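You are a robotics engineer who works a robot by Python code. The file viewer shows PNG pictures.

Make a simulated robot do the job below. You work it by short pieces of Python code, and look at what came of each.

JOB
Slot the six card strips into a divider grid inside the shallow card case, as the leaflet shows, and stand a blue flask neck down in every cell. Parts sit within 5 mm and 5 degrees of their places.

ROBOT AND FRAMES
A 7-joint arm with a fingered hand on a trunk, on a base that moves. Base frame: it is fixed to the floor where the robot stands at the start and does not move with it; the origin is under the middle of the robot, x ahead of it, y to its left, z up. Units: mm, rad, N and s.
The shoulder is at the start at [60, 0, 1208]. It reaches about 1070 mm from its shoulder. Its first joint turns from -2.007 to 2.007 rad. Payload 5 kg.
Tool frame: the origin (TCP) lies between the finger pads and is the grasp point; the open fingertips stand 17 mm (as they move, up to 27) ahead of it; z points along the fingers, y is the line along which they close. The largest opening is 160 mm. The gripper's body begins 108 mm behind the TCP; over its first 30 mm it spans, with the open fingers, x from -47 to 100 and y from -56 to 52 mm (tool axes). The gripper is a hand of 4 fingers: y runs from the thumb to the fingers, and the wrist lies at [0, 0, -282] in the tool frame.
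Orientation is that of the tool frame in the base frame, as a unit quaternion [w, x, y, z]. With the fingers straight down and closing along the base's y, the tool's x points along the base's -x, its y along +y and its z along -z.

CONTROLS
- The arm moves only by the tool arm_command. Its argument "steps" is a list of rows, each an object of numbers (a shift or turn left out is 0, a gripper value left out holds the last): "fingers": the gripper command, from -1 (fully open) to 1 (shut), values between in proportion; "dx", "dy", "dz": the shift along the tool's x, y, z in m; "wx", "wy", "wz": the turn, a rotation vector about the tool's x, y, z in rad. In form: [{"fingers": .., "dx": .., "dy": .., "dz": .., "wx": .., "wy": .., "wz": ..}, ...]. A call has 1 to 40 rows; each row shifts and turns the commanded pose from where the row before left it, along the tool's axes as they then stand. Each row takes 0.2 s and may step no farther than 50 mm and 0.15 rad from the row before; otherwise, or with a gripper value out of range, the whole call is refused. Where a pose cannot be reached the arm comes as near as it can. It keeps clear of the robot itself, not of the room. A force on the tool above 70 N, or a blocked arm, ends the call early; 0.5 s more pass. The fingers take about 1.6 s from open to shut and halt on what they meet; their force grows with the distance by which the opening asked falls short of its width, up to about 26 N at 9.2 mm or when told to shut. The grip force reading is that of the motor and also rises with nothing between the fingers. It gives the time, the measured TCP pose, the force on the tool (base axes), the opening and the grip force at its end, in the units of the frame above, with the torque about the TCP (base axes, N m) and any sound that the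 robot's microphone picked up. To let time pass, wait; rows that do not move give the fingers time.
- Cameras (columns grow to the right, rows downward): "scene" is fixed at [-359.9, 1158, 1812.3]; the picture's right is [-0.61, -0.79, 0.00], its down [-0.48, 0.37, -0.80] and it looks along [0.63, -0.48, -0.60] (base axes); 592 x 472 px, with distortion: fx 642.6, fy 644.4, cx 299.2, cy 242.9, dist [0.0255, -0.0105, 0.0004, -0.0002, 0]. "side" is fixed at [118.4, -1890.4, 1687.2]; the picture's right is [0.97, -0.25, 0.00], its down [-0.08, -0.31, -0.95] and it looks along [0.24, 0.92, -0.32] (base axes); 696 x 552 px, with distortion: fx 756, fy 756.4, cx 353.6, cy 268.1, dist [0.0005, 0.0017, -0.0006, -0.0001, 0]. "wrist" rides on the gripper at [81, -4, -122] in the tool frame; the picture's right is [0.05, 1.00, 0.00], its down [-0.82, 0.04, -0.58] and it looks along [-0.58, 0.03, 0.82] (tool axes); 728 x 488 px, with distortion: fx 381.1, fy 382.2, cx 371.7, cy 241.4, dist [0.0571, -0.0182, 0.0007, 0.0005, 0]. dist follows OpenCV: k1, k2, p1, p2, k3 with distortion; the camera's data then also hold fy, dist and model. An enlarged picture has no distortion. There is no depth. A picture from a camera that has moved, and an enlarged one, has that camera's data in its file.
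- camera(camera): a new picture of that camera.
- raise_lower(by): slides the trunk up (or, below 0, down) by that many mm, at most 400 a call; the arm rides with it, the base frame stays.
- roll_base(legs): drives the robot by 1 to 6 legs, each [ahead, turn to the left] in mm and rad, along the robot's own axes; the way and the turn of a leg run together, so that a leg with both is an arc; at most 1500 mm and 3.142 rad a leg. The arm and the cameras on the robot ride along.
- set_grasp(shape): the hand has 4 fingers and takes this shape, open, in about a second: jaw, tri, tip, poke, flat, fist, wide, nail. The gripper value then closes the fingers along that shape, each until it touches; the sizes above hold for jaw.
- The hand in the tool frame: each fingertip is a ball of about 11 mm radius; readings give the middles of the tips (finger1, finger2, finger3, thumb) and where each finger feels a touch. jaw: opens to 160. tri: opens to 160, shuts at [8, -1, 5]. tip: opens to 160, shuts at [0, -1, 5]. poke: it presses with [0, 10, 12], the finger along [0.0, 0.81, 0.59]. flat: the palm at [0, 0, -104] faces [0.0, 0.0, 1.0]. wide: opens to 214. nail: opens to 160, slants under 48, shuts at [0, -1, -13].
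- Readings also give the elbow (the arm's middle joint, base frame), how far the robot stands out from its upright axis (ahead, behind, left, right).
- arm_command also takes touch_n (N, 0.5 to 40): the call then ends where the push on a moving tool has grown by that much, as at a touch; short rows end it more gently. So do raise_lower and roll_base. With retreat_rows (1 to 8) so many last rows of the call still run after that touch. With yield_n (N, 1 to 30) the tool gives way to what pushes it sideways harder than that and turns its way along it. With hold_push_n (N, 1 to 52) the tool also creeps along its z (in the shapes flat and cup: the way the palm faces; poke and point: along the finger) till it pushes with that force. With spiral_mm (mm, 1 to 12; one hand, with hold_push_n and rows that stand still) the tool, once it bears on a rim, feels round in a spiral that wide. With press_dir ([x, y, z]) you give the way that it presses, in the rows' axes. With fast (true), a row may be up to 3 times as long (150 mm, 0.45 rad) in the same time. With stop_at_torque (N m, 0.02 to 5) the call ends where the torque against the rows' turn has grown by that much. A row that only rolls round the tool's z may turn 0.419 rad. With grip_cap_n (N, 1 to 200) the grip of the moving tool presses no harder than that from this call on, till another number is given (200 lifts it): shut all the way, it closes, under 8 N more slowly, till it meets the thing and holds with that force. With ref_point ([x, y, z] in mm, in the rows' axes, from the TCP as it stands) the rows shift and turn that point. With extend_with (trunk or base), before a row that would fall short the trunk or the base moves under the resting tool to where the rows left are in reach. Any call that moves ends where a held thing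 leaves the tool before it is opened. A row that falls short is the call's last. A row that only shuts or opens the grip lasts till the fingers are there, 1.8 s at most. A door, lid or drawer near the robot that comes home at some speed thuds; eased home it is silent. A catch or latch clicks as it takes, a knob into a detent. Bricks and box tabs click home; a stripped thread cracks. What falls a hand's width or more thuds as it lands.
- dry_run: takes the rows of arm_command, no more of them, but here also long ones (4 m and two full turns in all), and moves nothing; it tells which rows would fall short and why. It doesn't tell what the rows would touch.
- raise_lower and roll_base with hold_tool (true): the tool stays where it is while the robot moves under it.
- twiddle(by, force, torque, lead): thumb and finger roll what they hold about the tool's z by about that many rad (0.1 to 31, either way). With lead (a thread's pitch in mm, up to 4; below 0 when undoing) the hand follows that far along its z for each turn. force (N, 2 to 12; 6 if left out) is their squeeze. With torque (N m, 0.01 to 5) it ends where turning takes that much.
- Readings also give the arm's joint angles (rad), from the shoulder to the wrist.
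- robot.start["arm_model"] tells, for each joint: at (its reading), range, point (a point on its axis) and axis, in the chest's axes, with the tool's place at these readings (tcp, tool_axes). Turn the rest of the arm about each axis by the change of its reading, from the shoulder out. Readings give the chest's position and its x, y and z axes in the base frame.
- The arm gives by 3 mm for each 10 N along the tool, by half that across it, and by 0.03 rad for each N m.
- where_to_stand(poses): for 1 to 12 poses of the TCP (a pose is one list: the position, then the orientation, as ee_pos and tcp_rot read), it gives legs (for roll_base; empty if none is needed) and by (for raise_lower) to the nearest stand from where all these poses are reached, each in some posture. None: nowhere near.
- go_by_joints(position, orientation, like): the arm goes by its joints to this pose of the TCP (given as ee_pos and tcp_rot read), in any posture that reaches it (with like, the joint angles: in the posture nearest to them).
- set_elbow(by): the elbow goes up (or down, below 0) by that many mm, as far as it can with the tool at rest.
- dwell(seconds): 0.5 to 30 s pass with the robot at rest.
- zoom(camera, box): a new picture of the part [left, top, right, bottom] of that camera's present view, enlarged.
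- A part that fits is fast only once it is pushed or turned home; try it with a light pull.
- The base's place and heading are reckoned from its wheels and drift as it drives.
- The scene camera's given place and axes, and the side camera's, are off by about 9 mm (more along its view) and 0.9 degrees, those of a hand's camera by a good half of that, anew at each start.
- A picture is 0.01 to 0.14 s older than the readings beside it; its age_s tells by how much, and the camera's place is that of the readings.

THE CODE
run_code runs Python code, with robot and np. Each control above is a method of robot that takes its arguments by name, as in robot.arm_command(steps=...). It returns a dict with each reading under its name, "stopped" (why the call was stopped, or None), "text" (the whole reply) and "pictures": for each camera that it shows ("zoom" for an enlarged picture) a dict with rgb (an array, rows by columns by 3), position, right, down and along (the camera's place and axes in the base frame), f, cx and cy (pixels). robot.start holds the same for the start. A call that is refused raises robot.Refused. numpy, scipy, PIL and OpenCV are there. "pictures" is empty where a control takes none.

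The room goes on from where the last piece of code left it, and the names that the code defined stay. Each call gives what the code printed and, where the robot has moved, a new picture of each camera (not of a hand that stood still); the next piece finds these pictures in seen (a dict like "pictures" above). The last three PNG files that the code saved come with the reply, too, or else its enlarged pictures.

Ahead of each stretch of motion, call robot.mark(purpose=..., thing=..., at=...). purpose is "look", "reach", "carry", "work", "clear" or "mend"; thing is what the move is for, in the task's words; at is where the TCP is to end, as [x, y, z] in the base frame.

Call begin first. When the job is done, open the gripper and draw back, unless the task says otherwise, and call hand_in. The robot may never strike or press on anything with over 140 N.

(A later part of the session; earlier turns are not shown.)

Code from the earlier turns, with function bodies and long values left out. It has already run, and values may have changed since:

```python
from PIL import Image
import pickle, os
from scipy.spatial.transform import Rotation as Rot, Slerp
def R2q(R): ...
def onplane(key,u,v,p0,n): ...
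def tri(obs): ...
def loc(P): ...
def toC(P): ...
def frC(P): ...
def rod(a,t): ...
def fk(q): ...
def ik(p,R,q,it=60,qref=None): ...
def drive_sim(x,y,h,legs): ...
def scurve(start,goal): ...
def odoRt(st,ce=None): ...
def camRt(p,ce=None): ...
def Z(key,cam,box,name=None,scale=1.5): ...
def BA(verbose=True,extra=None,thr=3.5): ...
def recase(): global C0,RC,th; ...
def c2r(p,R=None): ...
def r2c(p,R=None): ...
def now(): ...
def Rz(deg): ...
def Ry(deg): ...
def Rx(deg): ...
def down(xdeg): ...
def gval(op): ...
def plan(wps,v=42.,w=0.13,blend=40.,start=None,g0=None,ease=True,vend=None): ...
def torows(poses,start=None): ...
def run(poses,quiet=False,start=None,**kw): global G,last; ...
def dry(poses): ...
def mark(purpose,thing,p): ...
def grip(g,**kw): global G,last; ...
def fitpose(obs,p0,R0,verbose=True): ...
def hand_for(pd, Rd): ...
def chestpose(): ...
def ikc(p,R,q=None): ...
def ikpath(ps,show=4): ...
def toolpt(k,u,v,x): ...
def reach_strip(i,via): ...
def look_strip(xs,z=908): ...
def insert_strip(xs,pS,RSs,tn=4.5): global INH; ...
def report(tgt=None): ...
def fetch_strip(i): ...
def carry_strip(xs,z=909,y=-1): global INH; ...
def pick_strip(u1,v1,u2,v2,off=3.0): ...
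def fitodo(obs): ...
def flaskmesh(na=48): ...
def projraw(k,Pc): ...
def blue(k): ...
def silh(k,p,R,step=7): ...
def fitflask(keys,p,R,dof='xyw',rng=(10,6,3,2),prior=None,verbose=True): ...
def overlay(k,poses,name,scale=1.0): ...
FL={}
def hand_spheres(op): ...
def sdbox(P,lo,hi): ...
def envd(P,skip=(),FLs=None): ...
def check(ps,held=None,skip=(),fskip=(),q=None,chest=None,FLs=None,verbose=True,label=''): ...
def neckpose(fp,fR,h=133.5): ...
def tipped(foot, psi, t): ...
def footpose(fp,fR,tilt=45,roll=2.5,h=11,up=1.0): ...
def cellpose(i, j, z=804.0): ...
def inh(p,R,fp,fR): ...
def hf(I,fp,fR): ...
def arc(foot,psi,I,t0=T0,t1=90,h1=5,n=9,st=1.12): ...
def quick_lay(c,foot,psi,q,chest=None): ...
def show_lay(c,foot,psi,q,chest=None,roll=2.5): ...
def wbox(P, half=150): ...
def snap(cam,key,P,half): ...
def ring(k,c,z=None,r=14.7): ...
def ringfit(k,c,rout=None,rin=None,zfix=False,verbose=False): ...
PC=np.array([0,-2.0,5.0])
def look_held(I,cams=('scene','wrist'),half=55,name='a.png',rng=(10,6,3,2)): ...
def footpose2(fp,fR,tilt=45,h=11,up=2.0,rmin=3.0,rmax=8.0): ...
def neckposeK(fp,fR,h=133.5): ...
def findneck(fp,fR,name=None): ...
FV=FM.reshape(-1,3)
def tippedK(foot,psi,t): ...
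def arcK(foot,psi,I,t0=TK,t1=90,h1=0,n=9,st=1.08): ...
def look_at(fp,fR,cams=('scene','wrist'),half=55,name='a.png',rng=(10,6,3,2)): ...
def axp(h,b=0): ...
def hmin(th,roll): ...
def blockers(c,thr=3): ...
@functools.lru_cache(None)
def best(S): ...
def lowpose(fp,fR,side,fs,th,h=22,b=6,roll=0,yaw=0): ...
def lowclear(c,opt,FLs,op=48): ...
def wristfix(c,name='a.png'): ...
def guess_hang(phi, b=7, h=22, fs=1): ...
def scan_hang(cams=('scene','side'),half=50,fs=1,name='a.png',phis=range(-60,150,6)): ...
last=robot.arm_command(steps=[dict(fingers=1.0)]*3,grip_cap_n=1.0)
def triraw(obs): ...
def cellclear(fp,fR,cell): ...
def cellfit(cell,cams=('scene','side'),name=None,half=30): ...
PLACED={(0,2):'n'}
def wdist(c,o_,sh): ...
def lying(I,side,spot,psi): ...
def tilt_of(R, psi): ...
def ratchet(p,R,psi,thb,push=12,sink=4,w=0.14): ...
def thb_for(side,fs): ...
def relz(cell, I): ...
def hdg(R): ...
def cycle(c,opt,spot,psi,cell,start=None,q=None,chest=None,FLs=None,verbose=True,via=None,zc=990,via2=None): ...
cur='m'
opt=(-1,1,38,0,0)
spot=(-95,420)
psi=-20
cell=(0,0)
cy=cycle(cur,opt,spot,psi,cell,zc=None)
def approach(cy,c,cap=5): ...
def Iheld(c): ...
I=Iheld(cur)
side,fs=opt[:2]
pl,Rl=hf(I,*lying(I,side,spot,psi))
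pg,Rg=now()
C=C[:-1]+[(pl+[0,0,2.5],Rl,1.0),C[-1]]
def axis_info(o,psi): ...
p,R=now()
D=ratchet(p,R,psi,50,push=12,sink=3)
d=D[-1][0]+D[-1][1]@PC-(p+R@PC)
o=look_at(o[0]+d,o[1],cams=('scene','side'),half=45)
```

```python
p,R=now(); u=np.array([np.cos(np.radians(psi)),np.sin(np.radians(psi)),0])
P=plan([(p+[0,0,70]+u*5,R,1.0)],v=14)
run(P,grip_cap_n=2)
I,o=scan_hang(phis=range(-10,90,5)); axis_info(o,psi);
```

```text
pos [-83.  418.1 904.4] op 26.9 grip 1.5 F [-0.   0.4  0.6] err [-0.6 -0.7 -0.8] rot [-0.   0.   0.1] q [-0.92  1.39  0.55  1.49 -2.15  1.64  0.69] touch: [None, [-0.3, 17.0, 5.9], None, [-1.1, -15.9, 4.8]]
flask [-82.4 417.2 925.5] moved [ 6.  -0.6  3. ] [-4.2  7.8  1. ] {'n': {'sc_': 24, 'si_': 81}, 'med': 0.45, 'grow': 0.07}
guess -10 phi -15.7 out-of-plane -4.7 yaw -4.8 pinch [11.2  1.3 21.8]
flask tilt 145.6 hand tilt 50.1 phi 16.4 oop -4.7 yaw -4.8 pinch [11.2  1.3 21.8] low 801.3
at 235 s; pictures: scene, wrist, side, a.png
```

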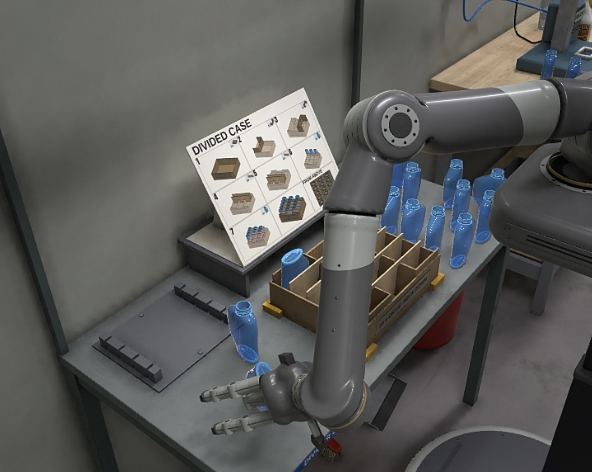

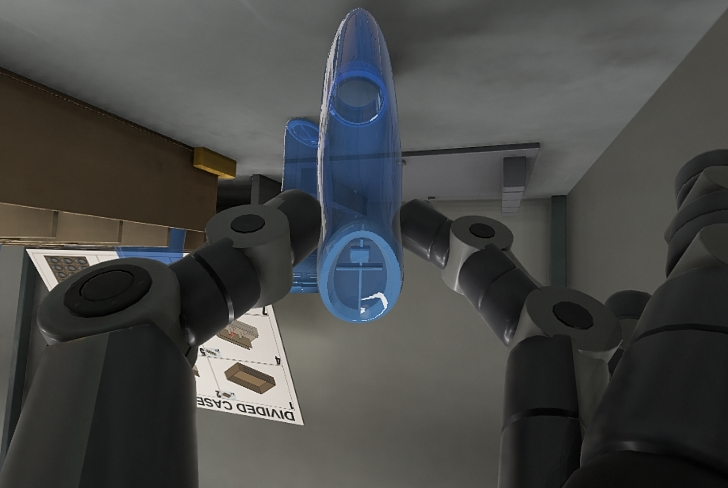

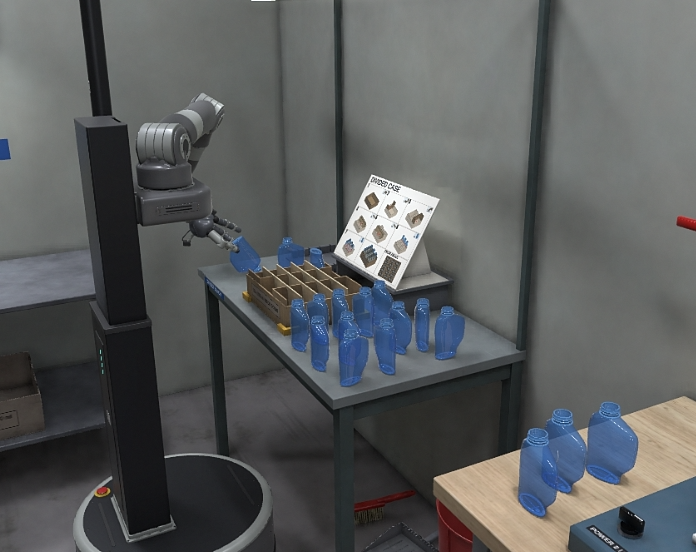

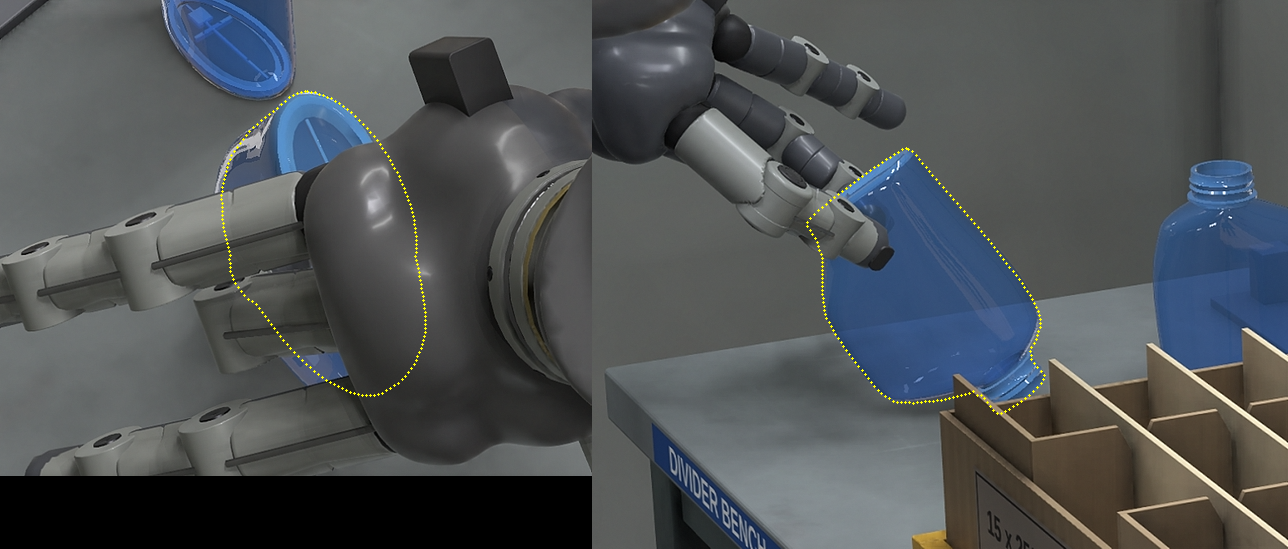

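```python
def slerp(A,B,f): return A@Rot.from_rotvec(Rot.from_matrix(A.T@B).as_rotvec()*f).as_matrix()
def inhand(I,name='a.png',half=45,rng=(8,5,3,2)):
    p,R=now(); fp=p+R@I[0]; fR=R@I[1]
    for c in ('scene','side'): snap(c,c[:2]+'_',fp+fR@[0,0,70],half)
    snap('wrist','w',fp,0)
    o1=fitflask(['sc_','si_'],fp,fR,dof='all',rng=rng,verbose=False)
    o=fitflask(['sc_','si_','w'],o1[0],o1[1],dof='all',rng=(5,3,2),verbose=False)
    if name:
        ims=[]
        for k in ('sc_','si_','w'): overlay(k,[o[:2]],'tmp.png',0.6); ims.append(np.array(Image.open('tmp.png')))
        H=max(i.shape[0] for i in ims); Image.fromarray(np.concatenate([np.pad(i,((0,H-i.shape[0]),(0,0),(0,0))) for i in ims],1)).save(name); os.remove('tmp.png')
    return o1,o
def celloff(o,cell):
    cp,cR=cellpose(*cell); return 'foot %s neck %s rot %s %s'%((o[0]-cp).round(1),(o[0]+o[1]@[0,0,140]-cp+[0,0,140]).round(1),np.degrees(Rot.from_matrix(o[1]@cR.T).as_rotvec()).round(1),o[2])
def carry_path(I,cell,via=None,zlift=None):
    cp,cR=cellpose(*cell); po,Rf=hf(I,cp+[0,0,113],cR); p,R=now(); top=hf(I,cp+[0,0,165],cR)[0]
    p1=np.r_[p[:2]*0.9+top[:2]*0.1,top[2]-25]
    return plan([(p1,slerp(R,Rf,0.25),1.0,70)]+(via or [])+[(top,Rf,1.0,35),(po,Rf,1.0)],v=40)
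o1,o=inhand(I,name=None); I=axis_info(o,psi)
E=carry_path(I,cell); check(E,held=I+(36,),skip=(cur,))
mark('carry','blue flask',hf(I,*cellpose(*cell))[0])
run(E,grip_cap_n=5)
o1,o=inhand(I); print(celloff(o1,cell)); print(celloff(o,cell))
```

```text
flask tilt 145.6 hand tilt 50.1 phi 16.2 oop -4.4 yaw -2.4 pinch [11.3 -0.1 21.7] low 801.1
 n 20 ikerr 0.000 margin 0.00 j5 q [ 0.49  0.79  0.31  1.78 -2.86 -0.85 -0.02] [(13.0, 'flask', 'case', 19), (13.0, 'flask', 'table', 0), (22.3, 'flask', 'n', 12)]
pos [  97.7 -111.  1041.1] op 24.6 grip 3.3 F [ 0.  -0.7 -0.3] err [0.3 0.2 0.8] rot [ 0.   0.2 -0. ] q [ 0.2   0.75 -0.05  1.78 -2.49 -0.92 -0.26] touch: [None, [-1.0, 16.6, 5.5], None, [-0.6, -16.2, 6.1]]
foot [ -0.6   1.6 111.5] neck [ -8.1 -21.4 113.6] rot [-9.6  2.8 -3.5] {'n': {'sc_': 80, 'si_': 111}, 'med': 0.4, 'grow': -0.09}
foot [ -0.5   1.6 111.5] neck [ -8.4 -21.6 113.7] rot [-9.7  2.9 -3.9] {'n': {'sc_': 80, 'si_': 110, 'w': 31}, 'med': 0.46, 'grow': -0.05}
at 240 s; pictures: scene, wrist, side, a.png
```

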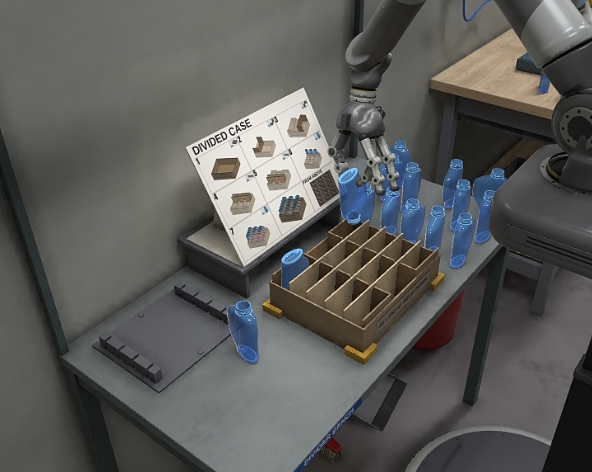

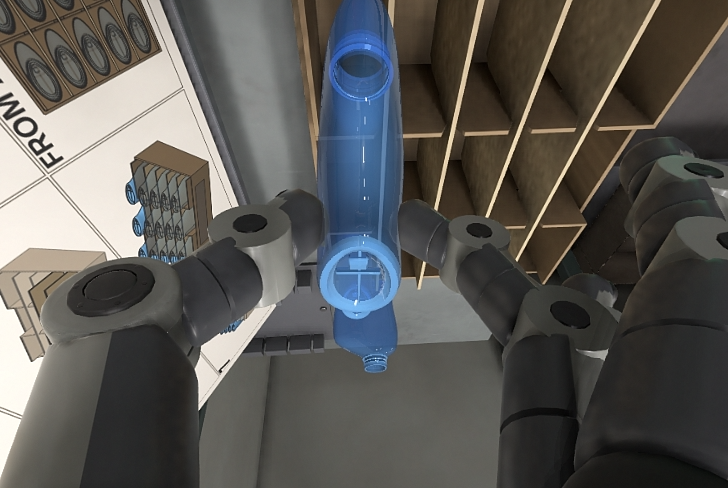

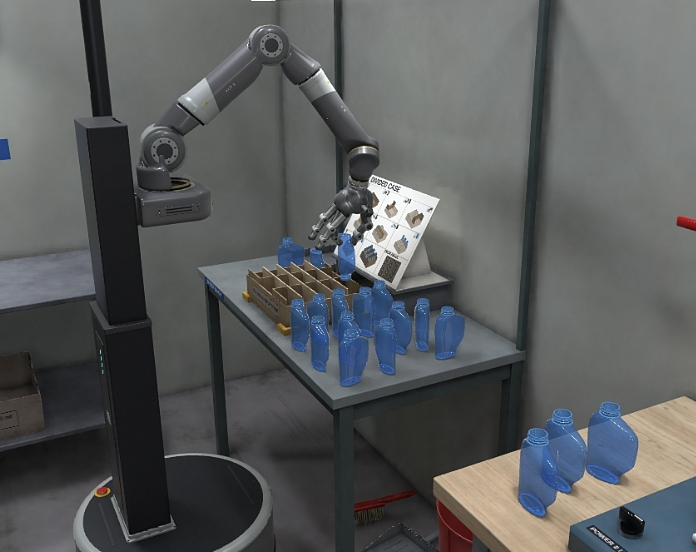

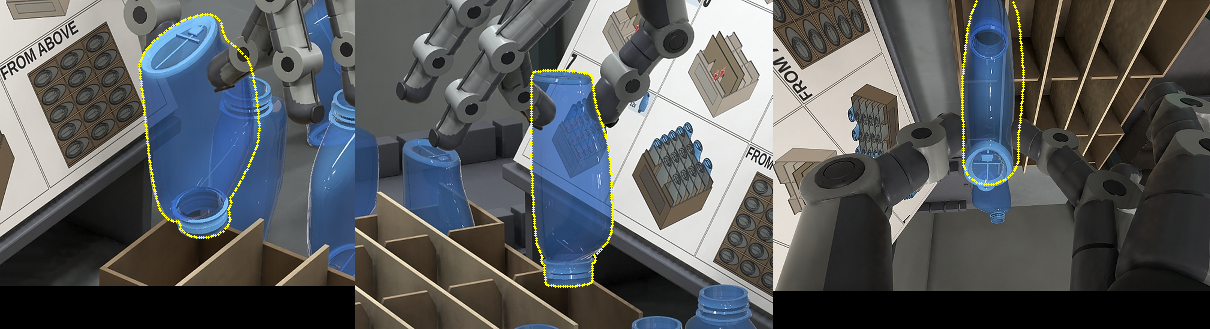

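```python
print(last['fingertips'])
I=inh(*now(),o[0],o[1]); axis_info(o,270)
dz=relz(cell,I); print('rel',dz)
cp,cR=cellpose(*cell); pf,Rf=hf(I,cp+[0,0,dz],cR)
F=plan([(hf(I,cp+[0,0,92],cR)[0],Rf,1.0,8),(hf(I,cp+[0,0,max(dz,30)],cR)[0],Rf,1.0)],v=16,w=0.09)
check(F,held=I+(36,),skip=(cur,),fskip=('case',))
for p_,R_,g in F: print(cellclear(p_+R_@I[0],R_@I[1],cell),end=' ')
run(F,grip_cap_n=5)
o1,o=inhand(I,half=35,rng=(5,3,2)); print(celloff(o1,cell)); print(celloff(o,cell))
```

```text
[[30.1, 101.8, 0.8], [0.1, 22.5, 6.0], [-30.0, 101.4, 2.1], [0.1, -24.5, 3.9]]
flask tilt 170.4 hand tilt -15.9 phi 25.4 oop -1.7 yaw 2.0 pinch [ 9.1 -2.7 21.1] low 914.9
rel 2.0
 n 8 ikerr 0.000 margin 0.39 j5 q [ 0.37  0.97  0.07  1.7  -2.39 -0.86 -0.56] [(20.7, 'flask', 'brk', 7)]
(99, 99, 99, 99) (99, 99, 99, 99) (6.4, 7.6, 99, 28.4) (5.0, 5.0, 47.3, 15.0) (3.0, 3.0, 40.3, 7.0) (2.6, 2.6, 12.7, 6.2) (2.4, 2.4, 7.5, 6.0) (2.4, 2.4, 6.1, 6.0) pos [ 100.2 -110.2  957.8] op 25.1 grip 2.8 F [-0.7  0.7  0.1] err [ 0.3 -0.2  0.4] rot [ 0.1 -0.3 -0.1] q [ 0.37  0.97  0.06  1.7  -2.37 -0.86 -0.58] touch: [None, [-1.1, 17.2, 7.4], None, [-0.3, -16.1, 5.5]]
foot [-1.5 -0.2 31. ] neck [ 0.9 -5.8 31.1] rot [-2.3 -1.  -1.4] {'n': {'sc_': 42, 'si_': 67}, 'med': 0.31, 'grow': -0.0}
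foot [-1.6 -0.1 31.1] neck [ 0.7 -6.4 31.3] rot [-2.5 -1.  -1.7] {'n': {'sc_': 42, 'si_': 68, 'w': 26}, 'med': 0.37, 'grow': 0.06}
at 242 s; pictures: scene, wrist, side, a.png
```

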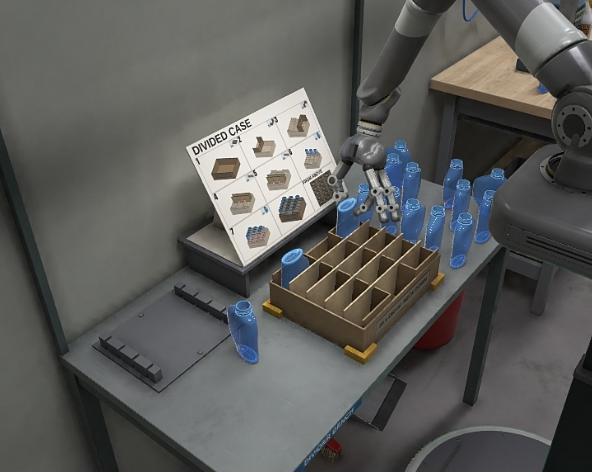

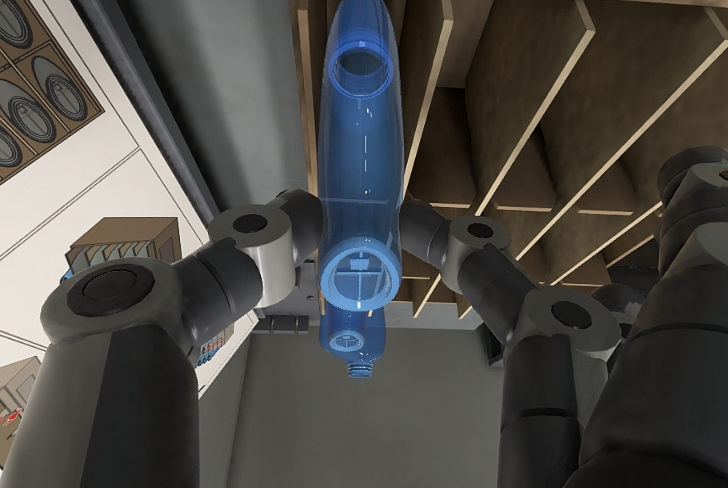

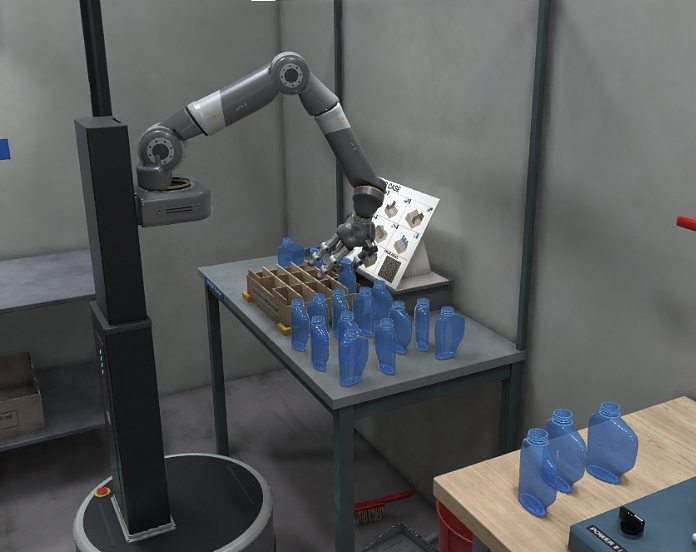

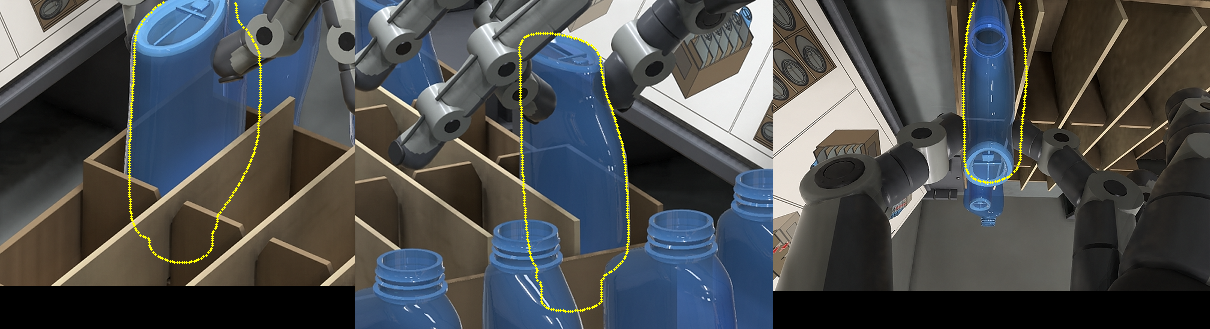

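```python
def avgI(I1,I2,f=0.5):
    R=slerp(I1[1],I2[1],f); c=(I1[0]+I1[1]@[0,0,40])*(1-f)+(I2[0]+I2[1]@[0,0,40])*f; return c-R@[0,0,40],R
I=avgI(I,inh(*now(),o[0],o[1]))
pf,Rf=hf(I,cp+[0,0,1.5],cR)
run(plan([(pf,Rf,1.0)],v=10),grip_cap_n=5)
def release(n=(40,48)):
    p,R=now(); mark('clear','blue flask',p+[0,0,45]); run([(p,R,gval(x)) for x in n])
release()
o=cellfit(cell,name='a.png'); print(last['fingertips'])
```

```text
pos [ 100.8 -109.3  928.5] op 25.1 grip 2.5 F [ 0.8 -0.5 -0.8] err [-0.1  0.3  0.2] rot [-0.  -0.1  0.2] q [ 0.39  1.05  0.08  1.64 -2.39 -0.86 -0.6 ] touch: [None, [-0.9, 16.7, 6.8], None, [-1.4, -16.2, 6.2]]
pos [ 100.9 -109.8  928.4] op 47.8 grip 0.0 F [-0.6  1.1  0. ] err [ 0.1 -0.4 -0.1] rot [-0.1  0.1 -0.1] q [ 0.39  1.05  0.08  1.64 -2.39 -0.86 -0.59]
cell (0, 0) foot off [1.6 4.  1.5] neck off [-0.  -0.5  1.5] rot [-1.8  0.7  1.5] {'n': {'sc_': 59, 'si_': 51}, 'med': 0.34, 'grow': -1.43}
[[30.0, 124.0, -15.2], [-1.0, 35.3, 6.1], [-29.6, 124.2, -13.9], [0.5, -37.1, 4.2]]
at 245 s; pictures: scene, wrist, side, a.png
```

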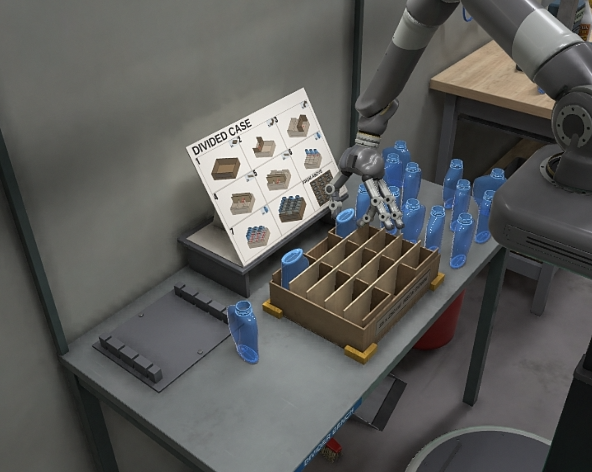

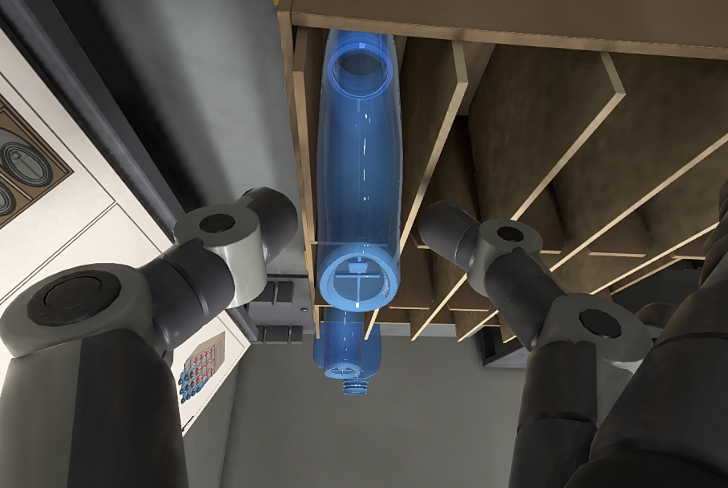

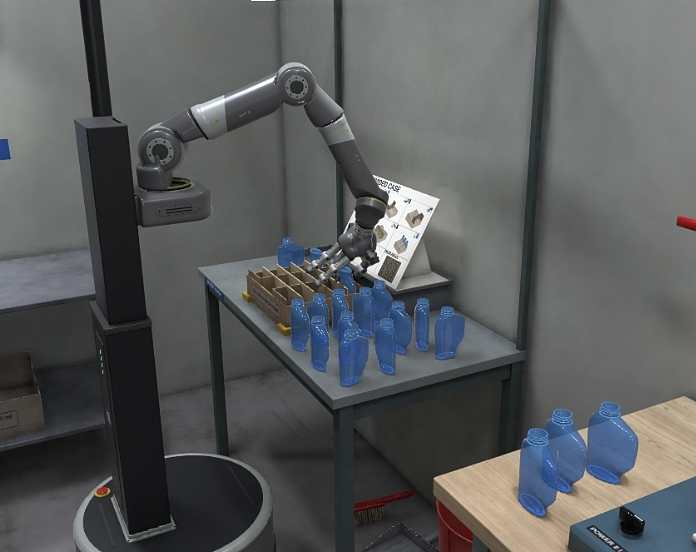

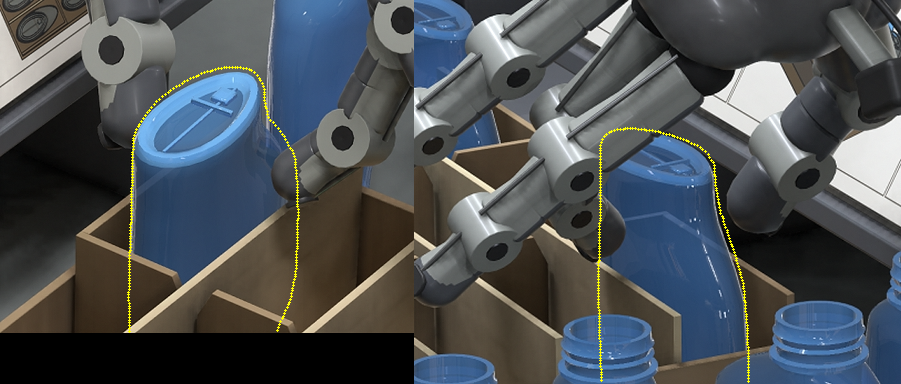

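```python
FL['m']=(cellpose(0,0)[0]+[1,2.5,1.5],cellpose(0,0)[1]); PLACED[0,0]='m'
_hs=hand_spheres
def hand_spheres(op):
    S=_hs(op)
    if op<40: S=np.r_[S,[[30,102,1,11.5],[-30,102,1,11.5]]]
    return S
cur='o'; side,fs=1,1; cell=(0,1)
pg,Rg=lowpose(*FL[cur],side,fs,38,23,7); pre=pg-Rg[:,2]*30+[0,0,108]
p,R=now()
A=plan([(p-R[:,2]*25+[0,0,45],R,gval(50),40),(np.array([70,100,1085.]),slerp(R,Rg,0.55),gval(50),80),(pre+[0,0,150],Rg,gval(50))],v=42)
q=check(A)[0]
pc,Rc=chestpose(); ch=(pc-[0,0,150],Rc)
B=plan([(pg-Rg[:,2]*35+[0,0,15],Rg,gval(49),30),(pg,Rg,gval(48))],start=(pre,Rg),g0=gval(50),v=28)
q=check(B,q=q,chest=ch)[0]
r=robot.dry_run(steps=torows(A)); print(r['text'][:200])
```

```text
n 20 ikerr 0.000 margin 0.08 j7 q [-0.45  1.24 -0.07  0.72 -1.94 -2.13  2.92] [(6.6, 'hand', 'm', 0), (21.8, 'hand', 'case', 0)]
 n 7 ikerr 0.000 margin 0.09 j7 q [-0.48  1.43 -0.13  0.7  -1.99 -1.91  2.74] [(-1.8, 'hand', 'o', 6), (-1.8, 'hand', 'rack', 6), (4.2, 'hand', 'table', 6), (4.7, 'hand', 'leaf', 2)]
every row is in reach
fingertips at the last pose, as now bent (base frame): [[509.0, 787.0, 1137.0], [519.0, 698.0, 1102.0], [555.0, 786.0, 1099.0], [519.0, 626.0, 1104.0]]
at 245 s; pictures: scene, wrist, side
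```

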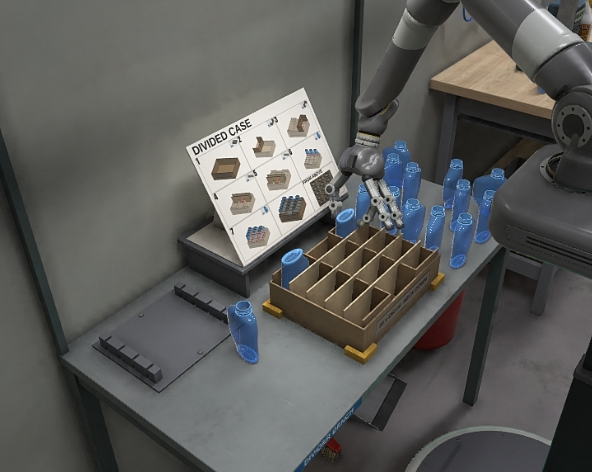

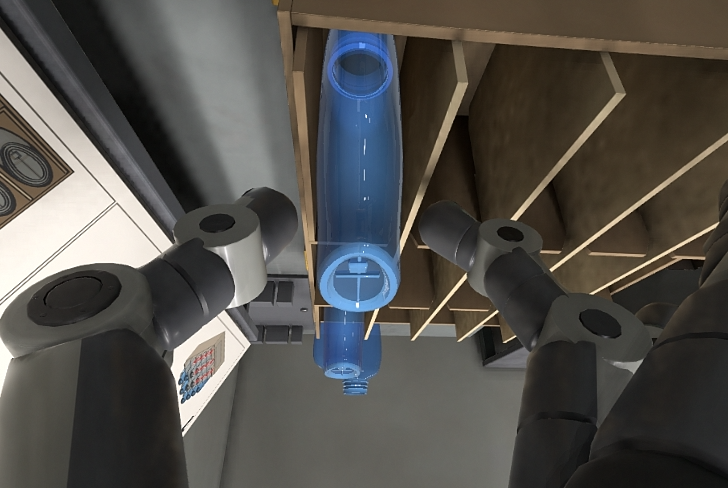

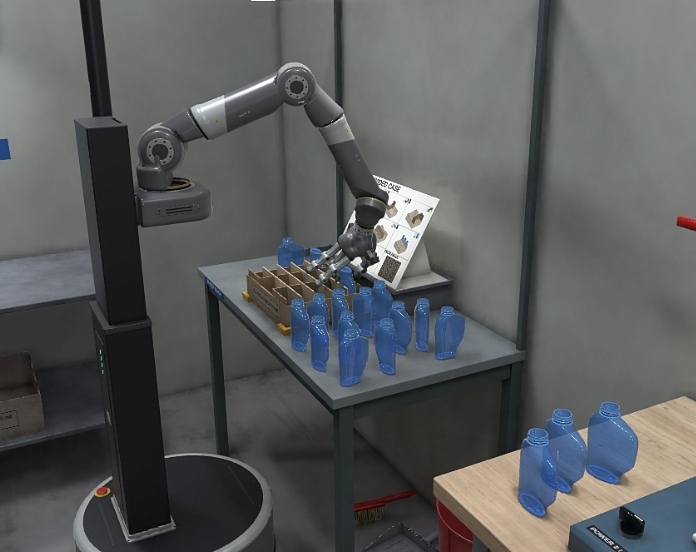

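```python
side,fs=-1,1
pg,Rg=lowpose(*FL[cur],side,fs,38,23,4); pre=pg-Rg[:,2]*90
for dzT in (0,150):
    up=np.array([0,0,dzT])
    if dzT: A=plan([(p-R[:,2]*25+[0,0,45],R,gval(50),40),(pre+up,Rg,gval(50))],v=42)
    else: A=plan([(p-R[:,2]*25+[0,0,45],R,gval(50),40),(np.r_[(pre-Rg[:,2]*25)[:2],1010],Rg,gval(50),50),(pre,Rg,gval(50))],v=42)
    q=np.array(last['joint angles'])
    for i in range(0,len(A),3): q=check(A[i:i+3],q=q)[0]
    B=plan([(pg,Rg,gval(48))],start=(pre,Rg),g0=gval(50),v=28)
    q=check(B,q=q,chest=(pc-up,Rc),skip=('o',))[0]; print()
```

```text
n 3 ikerr 0.000 margin 0.48 j5 q [ 0.39  0.87  0.09  1.79 -2.34 -0.85 -0.52] [(6.7, 'hand', 'm', 0), (22.3, 'hand', 'case', 0)]
 n 3 ikerr 0.000 margin 0.46 j4 q [ 0.47  0.79  0.34  2.11 -2.03 -0.34 -0.7 ] []
 n 3 ikerr 0.000 margin 0.25 j4 q [ 0.88  1.26  1.08  2.32 -2.45  0.76 -0.73] []
 n 3 ikerr 0.000 margin 0.07 j5 q [ 0.54  1.4   1.15  2.33 -2.79  1.39 -0.28] []
 n 3 ikerr 0.000 margin 0.04 j5 q [ 0.12  1.45  1.18  2.12 -2.81  1.85 -0.  ] []
 n 3 ikerr 0.000 margin 0.01 j5 q [-0.13  1.6   1.12  1.81 -2.85  1.95  0.15] []
 n 2 ikerr 0.000 margin 0.00 j5 q [-0.15  1.65  1.07  1.75 -2.86  1.88  0.2 ] [(20.4, 'hand', 'o', 1)]
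 n 6 ikerr 0.000 margin 0.00 j5 q [-0.13  1.75  1.    1.56 -2.86  1.68  0.22] [(4.2, 'hand', 'table', 5)]

 n 3 ikerr 0.000 margin 0.48 j5 q [ 0.39  0.87  0.09  1.78 -2.34 -0.86 -0.52] [(6.7, 'hand', 'm', 0), (22.2, 'hand', 'case', 0)]
 n 3 ikerr 0.000 margin 0.47 j4 q [ 0.44  0.76  0.31  2.1  -2.05 -0.38 -0.65] []
 n 3 ikerr 0.000 margin 0.26 j4 q [ 0.84  1.12  1.04  2.31 -2.37  0.62 -0.63] []
 n 3 ikerr 0.000 margin 0.21 j5 q [ 0.54  1.25  1.14  2.33 -2.66  1.25 -0.2 ] []
 n 3 ikerr 0.000 margin 0.19 j5 q [ 0.13  1.29  1.17  2.14 -2.63  1.69  0.06] []
 n 3 ikerr 0.000 margin 0.26 j5 q [-0.12  1.32  1.17  1.91 -2.57  1.9   0.16] []
 n 6 ikerr 0.000 margin 0.21 j5 q [-0.08  1.44  1.08  1.79 -2.65  1.77  0.16] [(4.2, 'hand', 'table', 5)]
at 245 s; pictures: none, as the robot has not moved
```

```python
mark('reach','blue flask',pg)
run(A); assert not last['stopped']
last=robot.raise_lower(by=-150); report((pre,Rg)); print(chestpose()[0])
def finish_approach(c,pg,Rg,cap,via=None):
    ow=wristfix(c,name=None); p,R=now(); d=ow[0]-FL[c][0]; dy=d@Rg[:,1]; print('wrist offset in tool',(d@R).round(1),ow[2])
    assert ow[2] is not None and abs(dy)<7 and np.linalg.norm(d)<11
    sh=Rg[:,1]*(dy+0.5)*0.7
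    run(plan([(w[0]+sh,)+tuple(w[1:]) for w in (via or [])]+[(pg+sh,Rg,gval(48))],v=26)); assert not last['stopped']
    grip(1.0,grip_cap_n=cap); p,R=now(); print('pinch',((p+R@PC-FL[c][0])@FL[c][1]).round(1),last['fingertips'])
finish_approach(cur,pg,Rg,2.5)
Image.new('RGB',(8,8)).save('a.png')
```

```text
pos [  23.8  323.1 1045.5] op 48.9 grip 0.0 F [0.6 0.2 0.2] err [-0.8  0.2 -2.5] rot [-0.2  0.1 -0.1] q [-0.15  1.26  1.11  1.91 -2.48  1.81  0.23]
pos [ 25.1 323.7 896.5] op 48.9 grip 0.0 F [-0.1  0.2  0.1] err [ 0.5  0.8 -1.5] rot [-0.1  0.2 -0. ] q [-0.14  1.27  1.13  1.91 -2.49  1.82  0.22]
[-478.75  -57.92 1205.4 ]
flask [ 78.1 307.3 800.1] moved [1.5 1.  0. ] [0.  0.  1.3] {'n': {'w': 87}, 'med': 0.57, 'grow': -1.72}
wrist offset in tool [-0.9  1.3  0.7] {'n': {'w': 87}, 'med': 0.57, 'grow': -1.72}
pos [ 78.2 307.2 826.8] op 48.9 grip 0.1 F [0.2 0.8 0.4] err [-0.2 -2.  -0.2] rot [ 0.  -0.1 -0.2] q [-0.15  1.35  0.97  1.78 -2.51  1.63  0.29]
pos [ 78.6 307.5 826.7] op 29.8 grip 2.5 F [-0.4 -0.4  0.2] q [-0.15  1.35  0.97  1.78 -2.51  1.63  0.28] touch: [None, [-0.3, 16.4, 5.6], None, [1.4, -17.1, 2.9]]
pinch [ 4.6 -0.3 22.7] [[30.5, 120.4, -12.5], [-0.6, 26.7, 6.2], [-30.2, 121.2, -11.2], [-0.2, -27.1, 3.7]]
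at 254 s; pictures: scene, wrist, side, a.png
```

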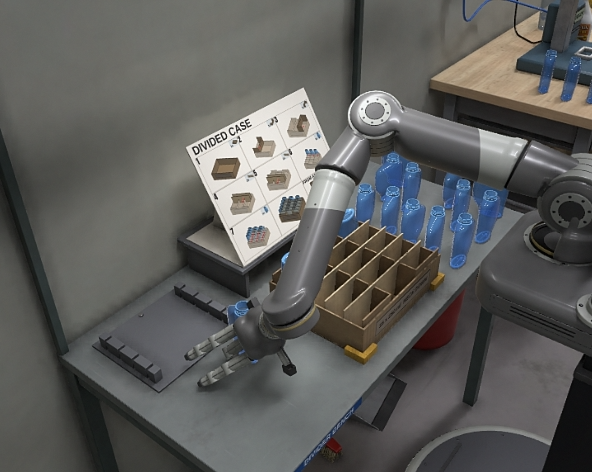

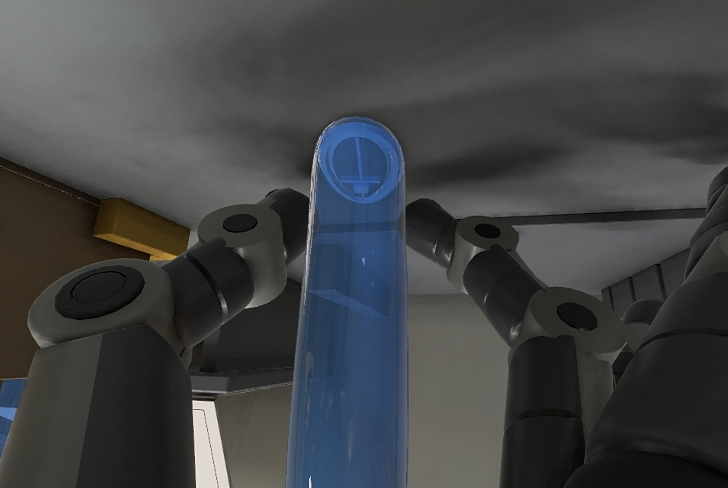

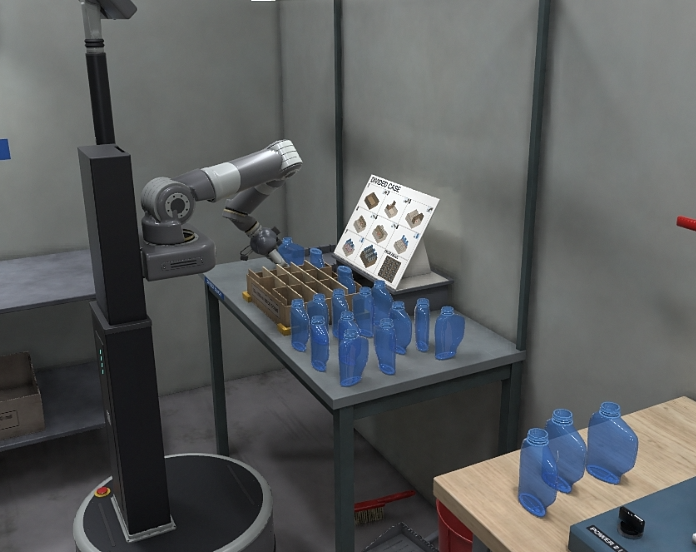

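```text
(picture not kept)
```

```python
def tilted(R,psi,th):
    u=np.array([np.cos(np.radians(psi)),np.sin(np.radians(psi)),0]); return Rot.from_rotvec(np.cross(u,[0,0,1.])*np.radians(th-tilt_of(R,psi))).as_matrix()@R
I=Iheld(cur); psi=-15.7; p,R=now(); c0=p+R@PC
R1=tilted(R,psi,20); R2=tilted(R,psi,-16); c1=np.array([25,322,845.]); c2=np.array([5,327,846.])
P=plan([(c0+[0,0,8]-R@PC,R,1.0,8),(c1-R1@PC,R1,1.0,20),(c2-R2@PC,R2,1.0)],v=26,w=0.13)
check(P,held=I+(36,),skip=(cur,))
mark('work','blue flask',P[-1][0])
run(P,grip_cap_n=2)
I,o=scan_hang(phis=range(90,150,4)); axis_info(o,psi); print(last['fingertips'])
```

```text
n 10 ikerr 0.000 margin 0.37 j5 q [ 0.12  1.56  1.35  1.5  -1.73  1.59 -0.45] [(3.9, 'hand', 'table', 0), (7.2, 'flask', 'table', 0)]
pos [  6.5 329.5 850.1] op 29.7 grip 2.0 F [ 0.1 -0.2 -0.1] err [-0.4  0.9 -0.7] rot [-0.4 -0.   0.4] q [ 0.12  1.55  1.35  1.5  -1.73  1.6  -0.46] touch: [None, [-0.1, 17.6, 5.9], None, [0.8, -17.4, 3.0]]
flask [-17.9 332.3 837.7] moved [-1.  -1.5 -1.8] [-2.6  0.3 -0.7] {'n': {'sc_': 54, 'si_': 58}, 'med': 0.42, 'grow': -0.72}
guess 138 phi 138.3 out-of-plane 0.8 yaw -2.5 pinch [ 5.8  1.6 23.4]
flask tilt 57.5 hand tilt -15.9 phi 138.3 oop 0.8 yaw -2.5 pinch [ 5.8  1.6 23.4] low 810.8
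[[30.2, 115.0, -7.6], [-0.6, 26.7, 6.2], [-29.8, 114.1, -8.4], [-0.2, -27.1, 3.7]]
at 257 s; pictures: scene, wrist, side, a.png
```

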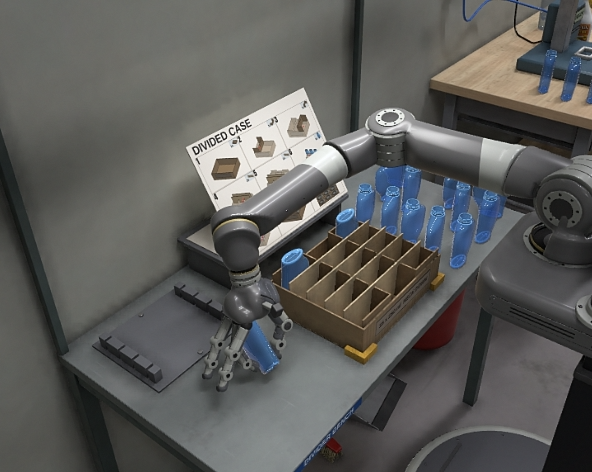

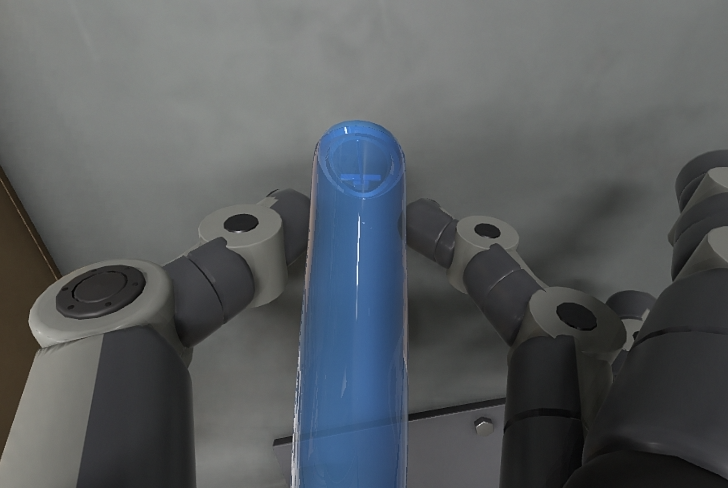

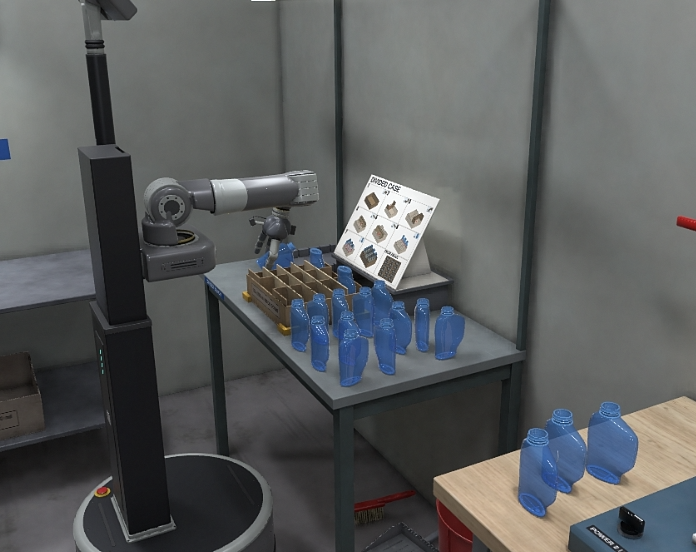

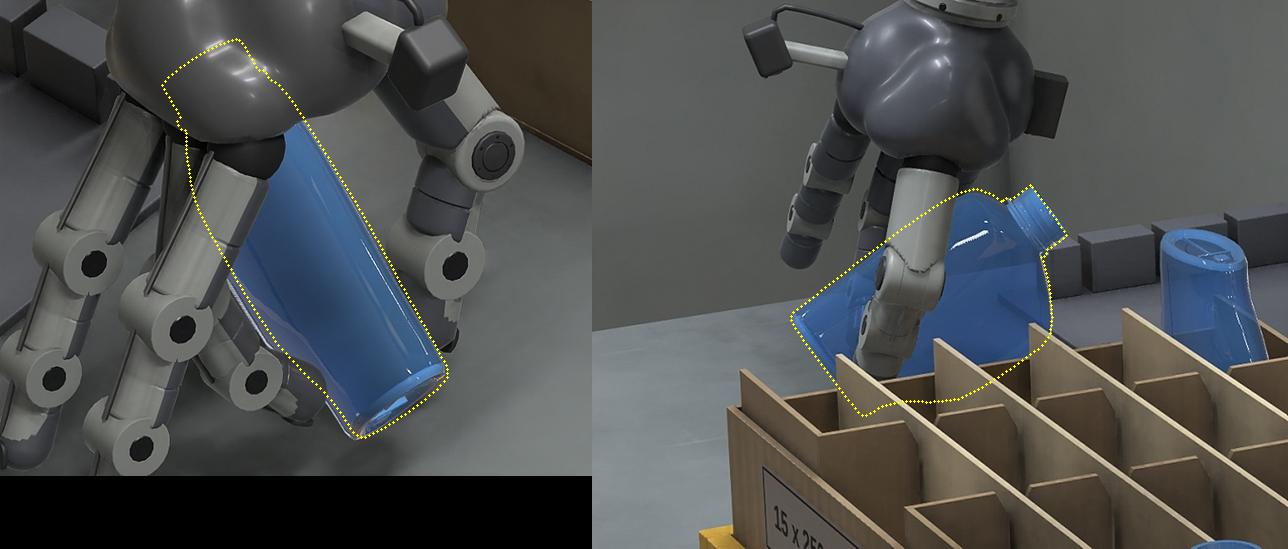

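```python
def pivot_path(p,R,psi,thb=38,push=10,sink=2.5,top=104):
    D=ratchet(p,R,psi,thb,push=push,sink=sink,w=0.15); u=np.array([np.cos(np.radians(psi)),np.sin(np.radians(psi)),0])
    pe,Re,_=D[-1]; c=pe+Re@PC; pt=pe+[0,0,800+top-c[2]]+u*8
    return D+plan([(pt,Re,1.0)],start=(pe,Re),g0=1.0,v=16)
p,R=now(); c0=p+R@PC
pl,Rl=hf(I,*lying(I,side,c0[:2],psi))
T=[(pl+[0,0,4],slerp(R,Rl,0.6),1.0),(pl+[0,0,0.5],Rl,1.0),(pl+[0,0,-1.5],Rl,1.0)]
P=T+pivot_path(T[-1][0],Rl,psi)
check([(a,b,gval(36)) for a,b,g in P],skip=(cur,))
mark('work','blue flask',P[-1][0])
run(P,grip_cap_n=2)
I,o=scan_hang(phis=range(-30,110,5)); axis_info(o,psi); print(last['fingertips'])
```

```text
n 19 ikerr 0.000 margin 0.36 j5 q [-0.16  1.18  1.07  1.95 -2.4   1.7   0.3 ] [(4.8, 'hand', 'table', 11)]
pos [ 19.5 324.7 908.3] op 28.1 grip 2.2 F [0.6 0.2 0.3] err [ 0.1 -0.9  0.3] rot [ 0.2 -0.1 -0.4] q [-0.16  1.18  1.08  1.95 -2.41  1.72  0.29] touch: [None, [-1.3, 16.6, 5.7], None, [-1.2, -16.1, 4.4]]
flask [ 22.4 322.5 931.6] moved [ 6.5 -0.6  5. ] [ 1.   4.6 -2.5] {'n': {'sc_': 35, 'si_': 57}, 'med': 0.46, 'grow': -0.01}
guess -5 phi -9.6 out-of-plane -1.4 yaw 2.2 pinch [13.2 -1.  23.9]
flask tilt 151.6 hand tilt 38.0 phi 9.7 oop -1.4 yaw 2.2 pinch [13.2 -1.  23.9] low 800.9
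[[30.2, 115.0, -7.6], [0.7, 24.6, 6.5], [-29.8, 114.1, -8.4], [0.0, -26.3, 4.3]]
at 261 s; pictures: scene, wrist, side, a.png
```

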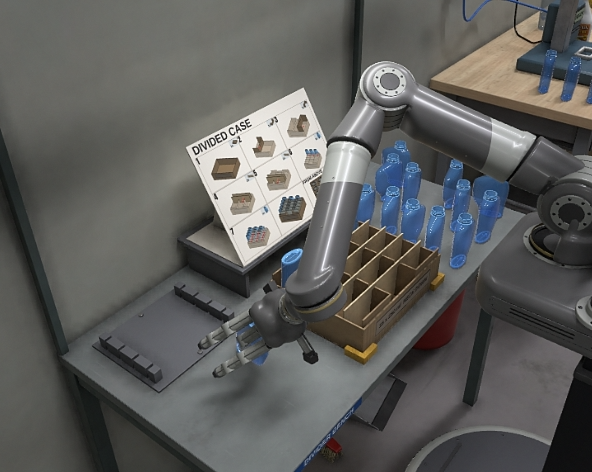

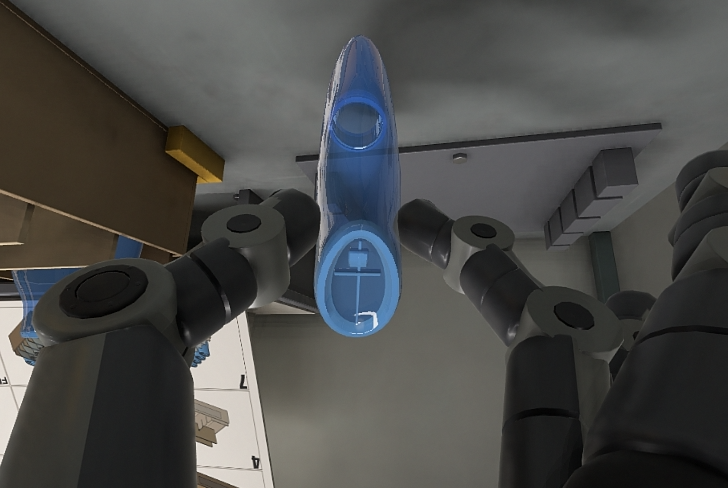

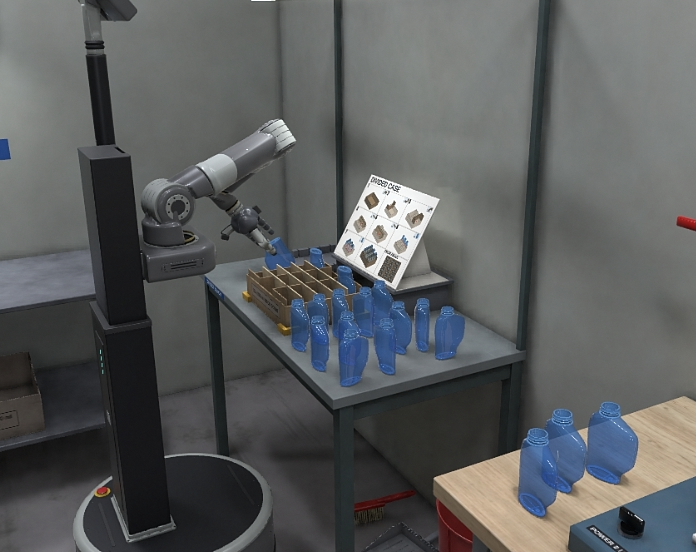

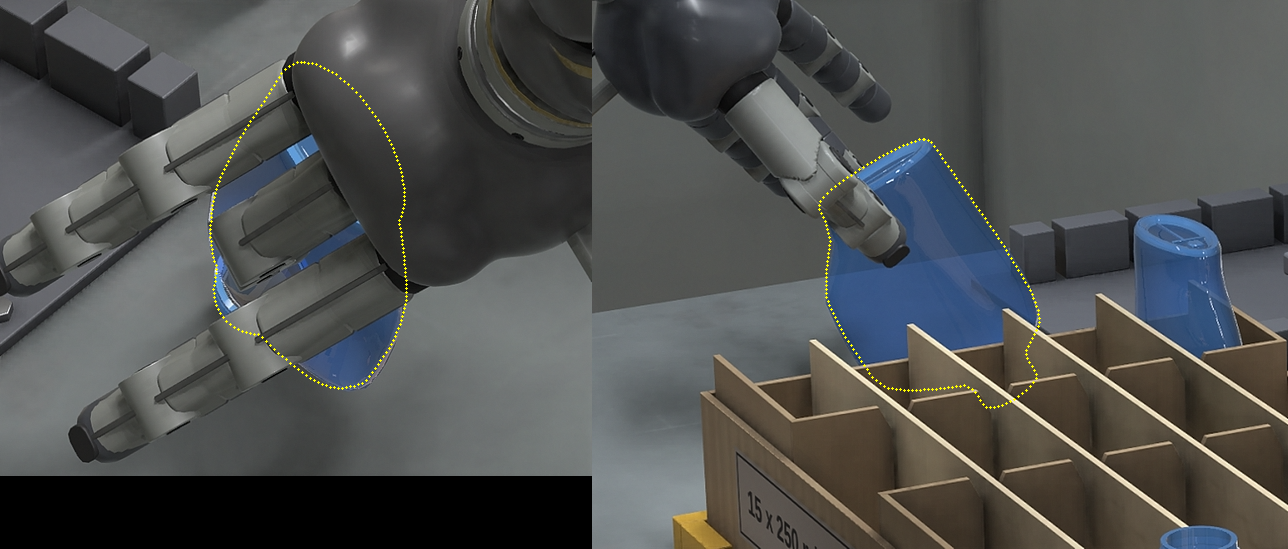

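```python
o1,o=inhand(I,name=None); I=axis_info(o,psi)
E=carry_path(I,cell); check(E,held=I+(36,),skip=(cur,))
mark('carry','blue flask',hf(I,*cellpose(*cell))[0])
grip(1.0,grip_cap_n=6)
run(E,grip_cap_n=6)
o1,o=inhand(I); print(celloff(o1,cell)); print(celloff(o,cell)); print(last['fingertips'])
```

```text
flask tilt 151.4 hand tilt 38.0 phi 9.9 oop -2.8 yaw -0.7 pinch [13.4 -2.2 23.5] low 800.7
 n 18 ikerr 0.000 margin 0.20 j7 q [ 0.94  1.13  1.5   1.82 -1.47  1.56 -2.78] [(12.9, 'flask', 'table', 0), (13.0, 'flask', 'case', 17), (13.9, 'flask', 'n', 10), (21.2, 'flask', 'm', 17)]
pos [ 19.5 324.7 908.3] op 26.1 grip 2.6 F [ 0.8 -0.4 -0.5] q [-0.16  1.18  1.08  1.95 -2.41  1.72  0.3 ] touch: [None, [-1.1, 16.5, 5.7], None, [-1.3, -15.8, 4.4]]
pos [ 100.5   -2.9 1037. ] op 26.4 grip 2.9 F [-0.3  0.3 -0.8] err [ 1.   1.4 -1.6] rot [-0.1  0.2  0.1] q [ 0.93  1.15  1.5   1.81 -1.48  1.57 -2.78] touch: [None, [-0.7, 15.4, 7.5], None, [-0.9, -16.2, 5.2]]
foot [  0.9   1.1 111.6] neck [  0.3  -1.5 111.6] rot [-1.1  0.2 -2.1] {'n': {'sc_': 107, 'si_': 99}, 'med': 0.46, 'grow': -0.38}
foot [  1.6   2.2 112.3] neck [  0.3  -0.4 112.3] rot [-1.1  0.5 -0.8] {'n': {'sc_': 109, 'si_': 96, 'w': 48}, 'med': 0.53, 'grow': -0.98}
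[[29.8, 96.8, 3.3], [0.7, 24.6, 6.5], [-30.0, 97.0, 3.9], [-0.5, -25.4, 4.4]]
at 266 s; pictures: scene, wrist, side, a.png
```

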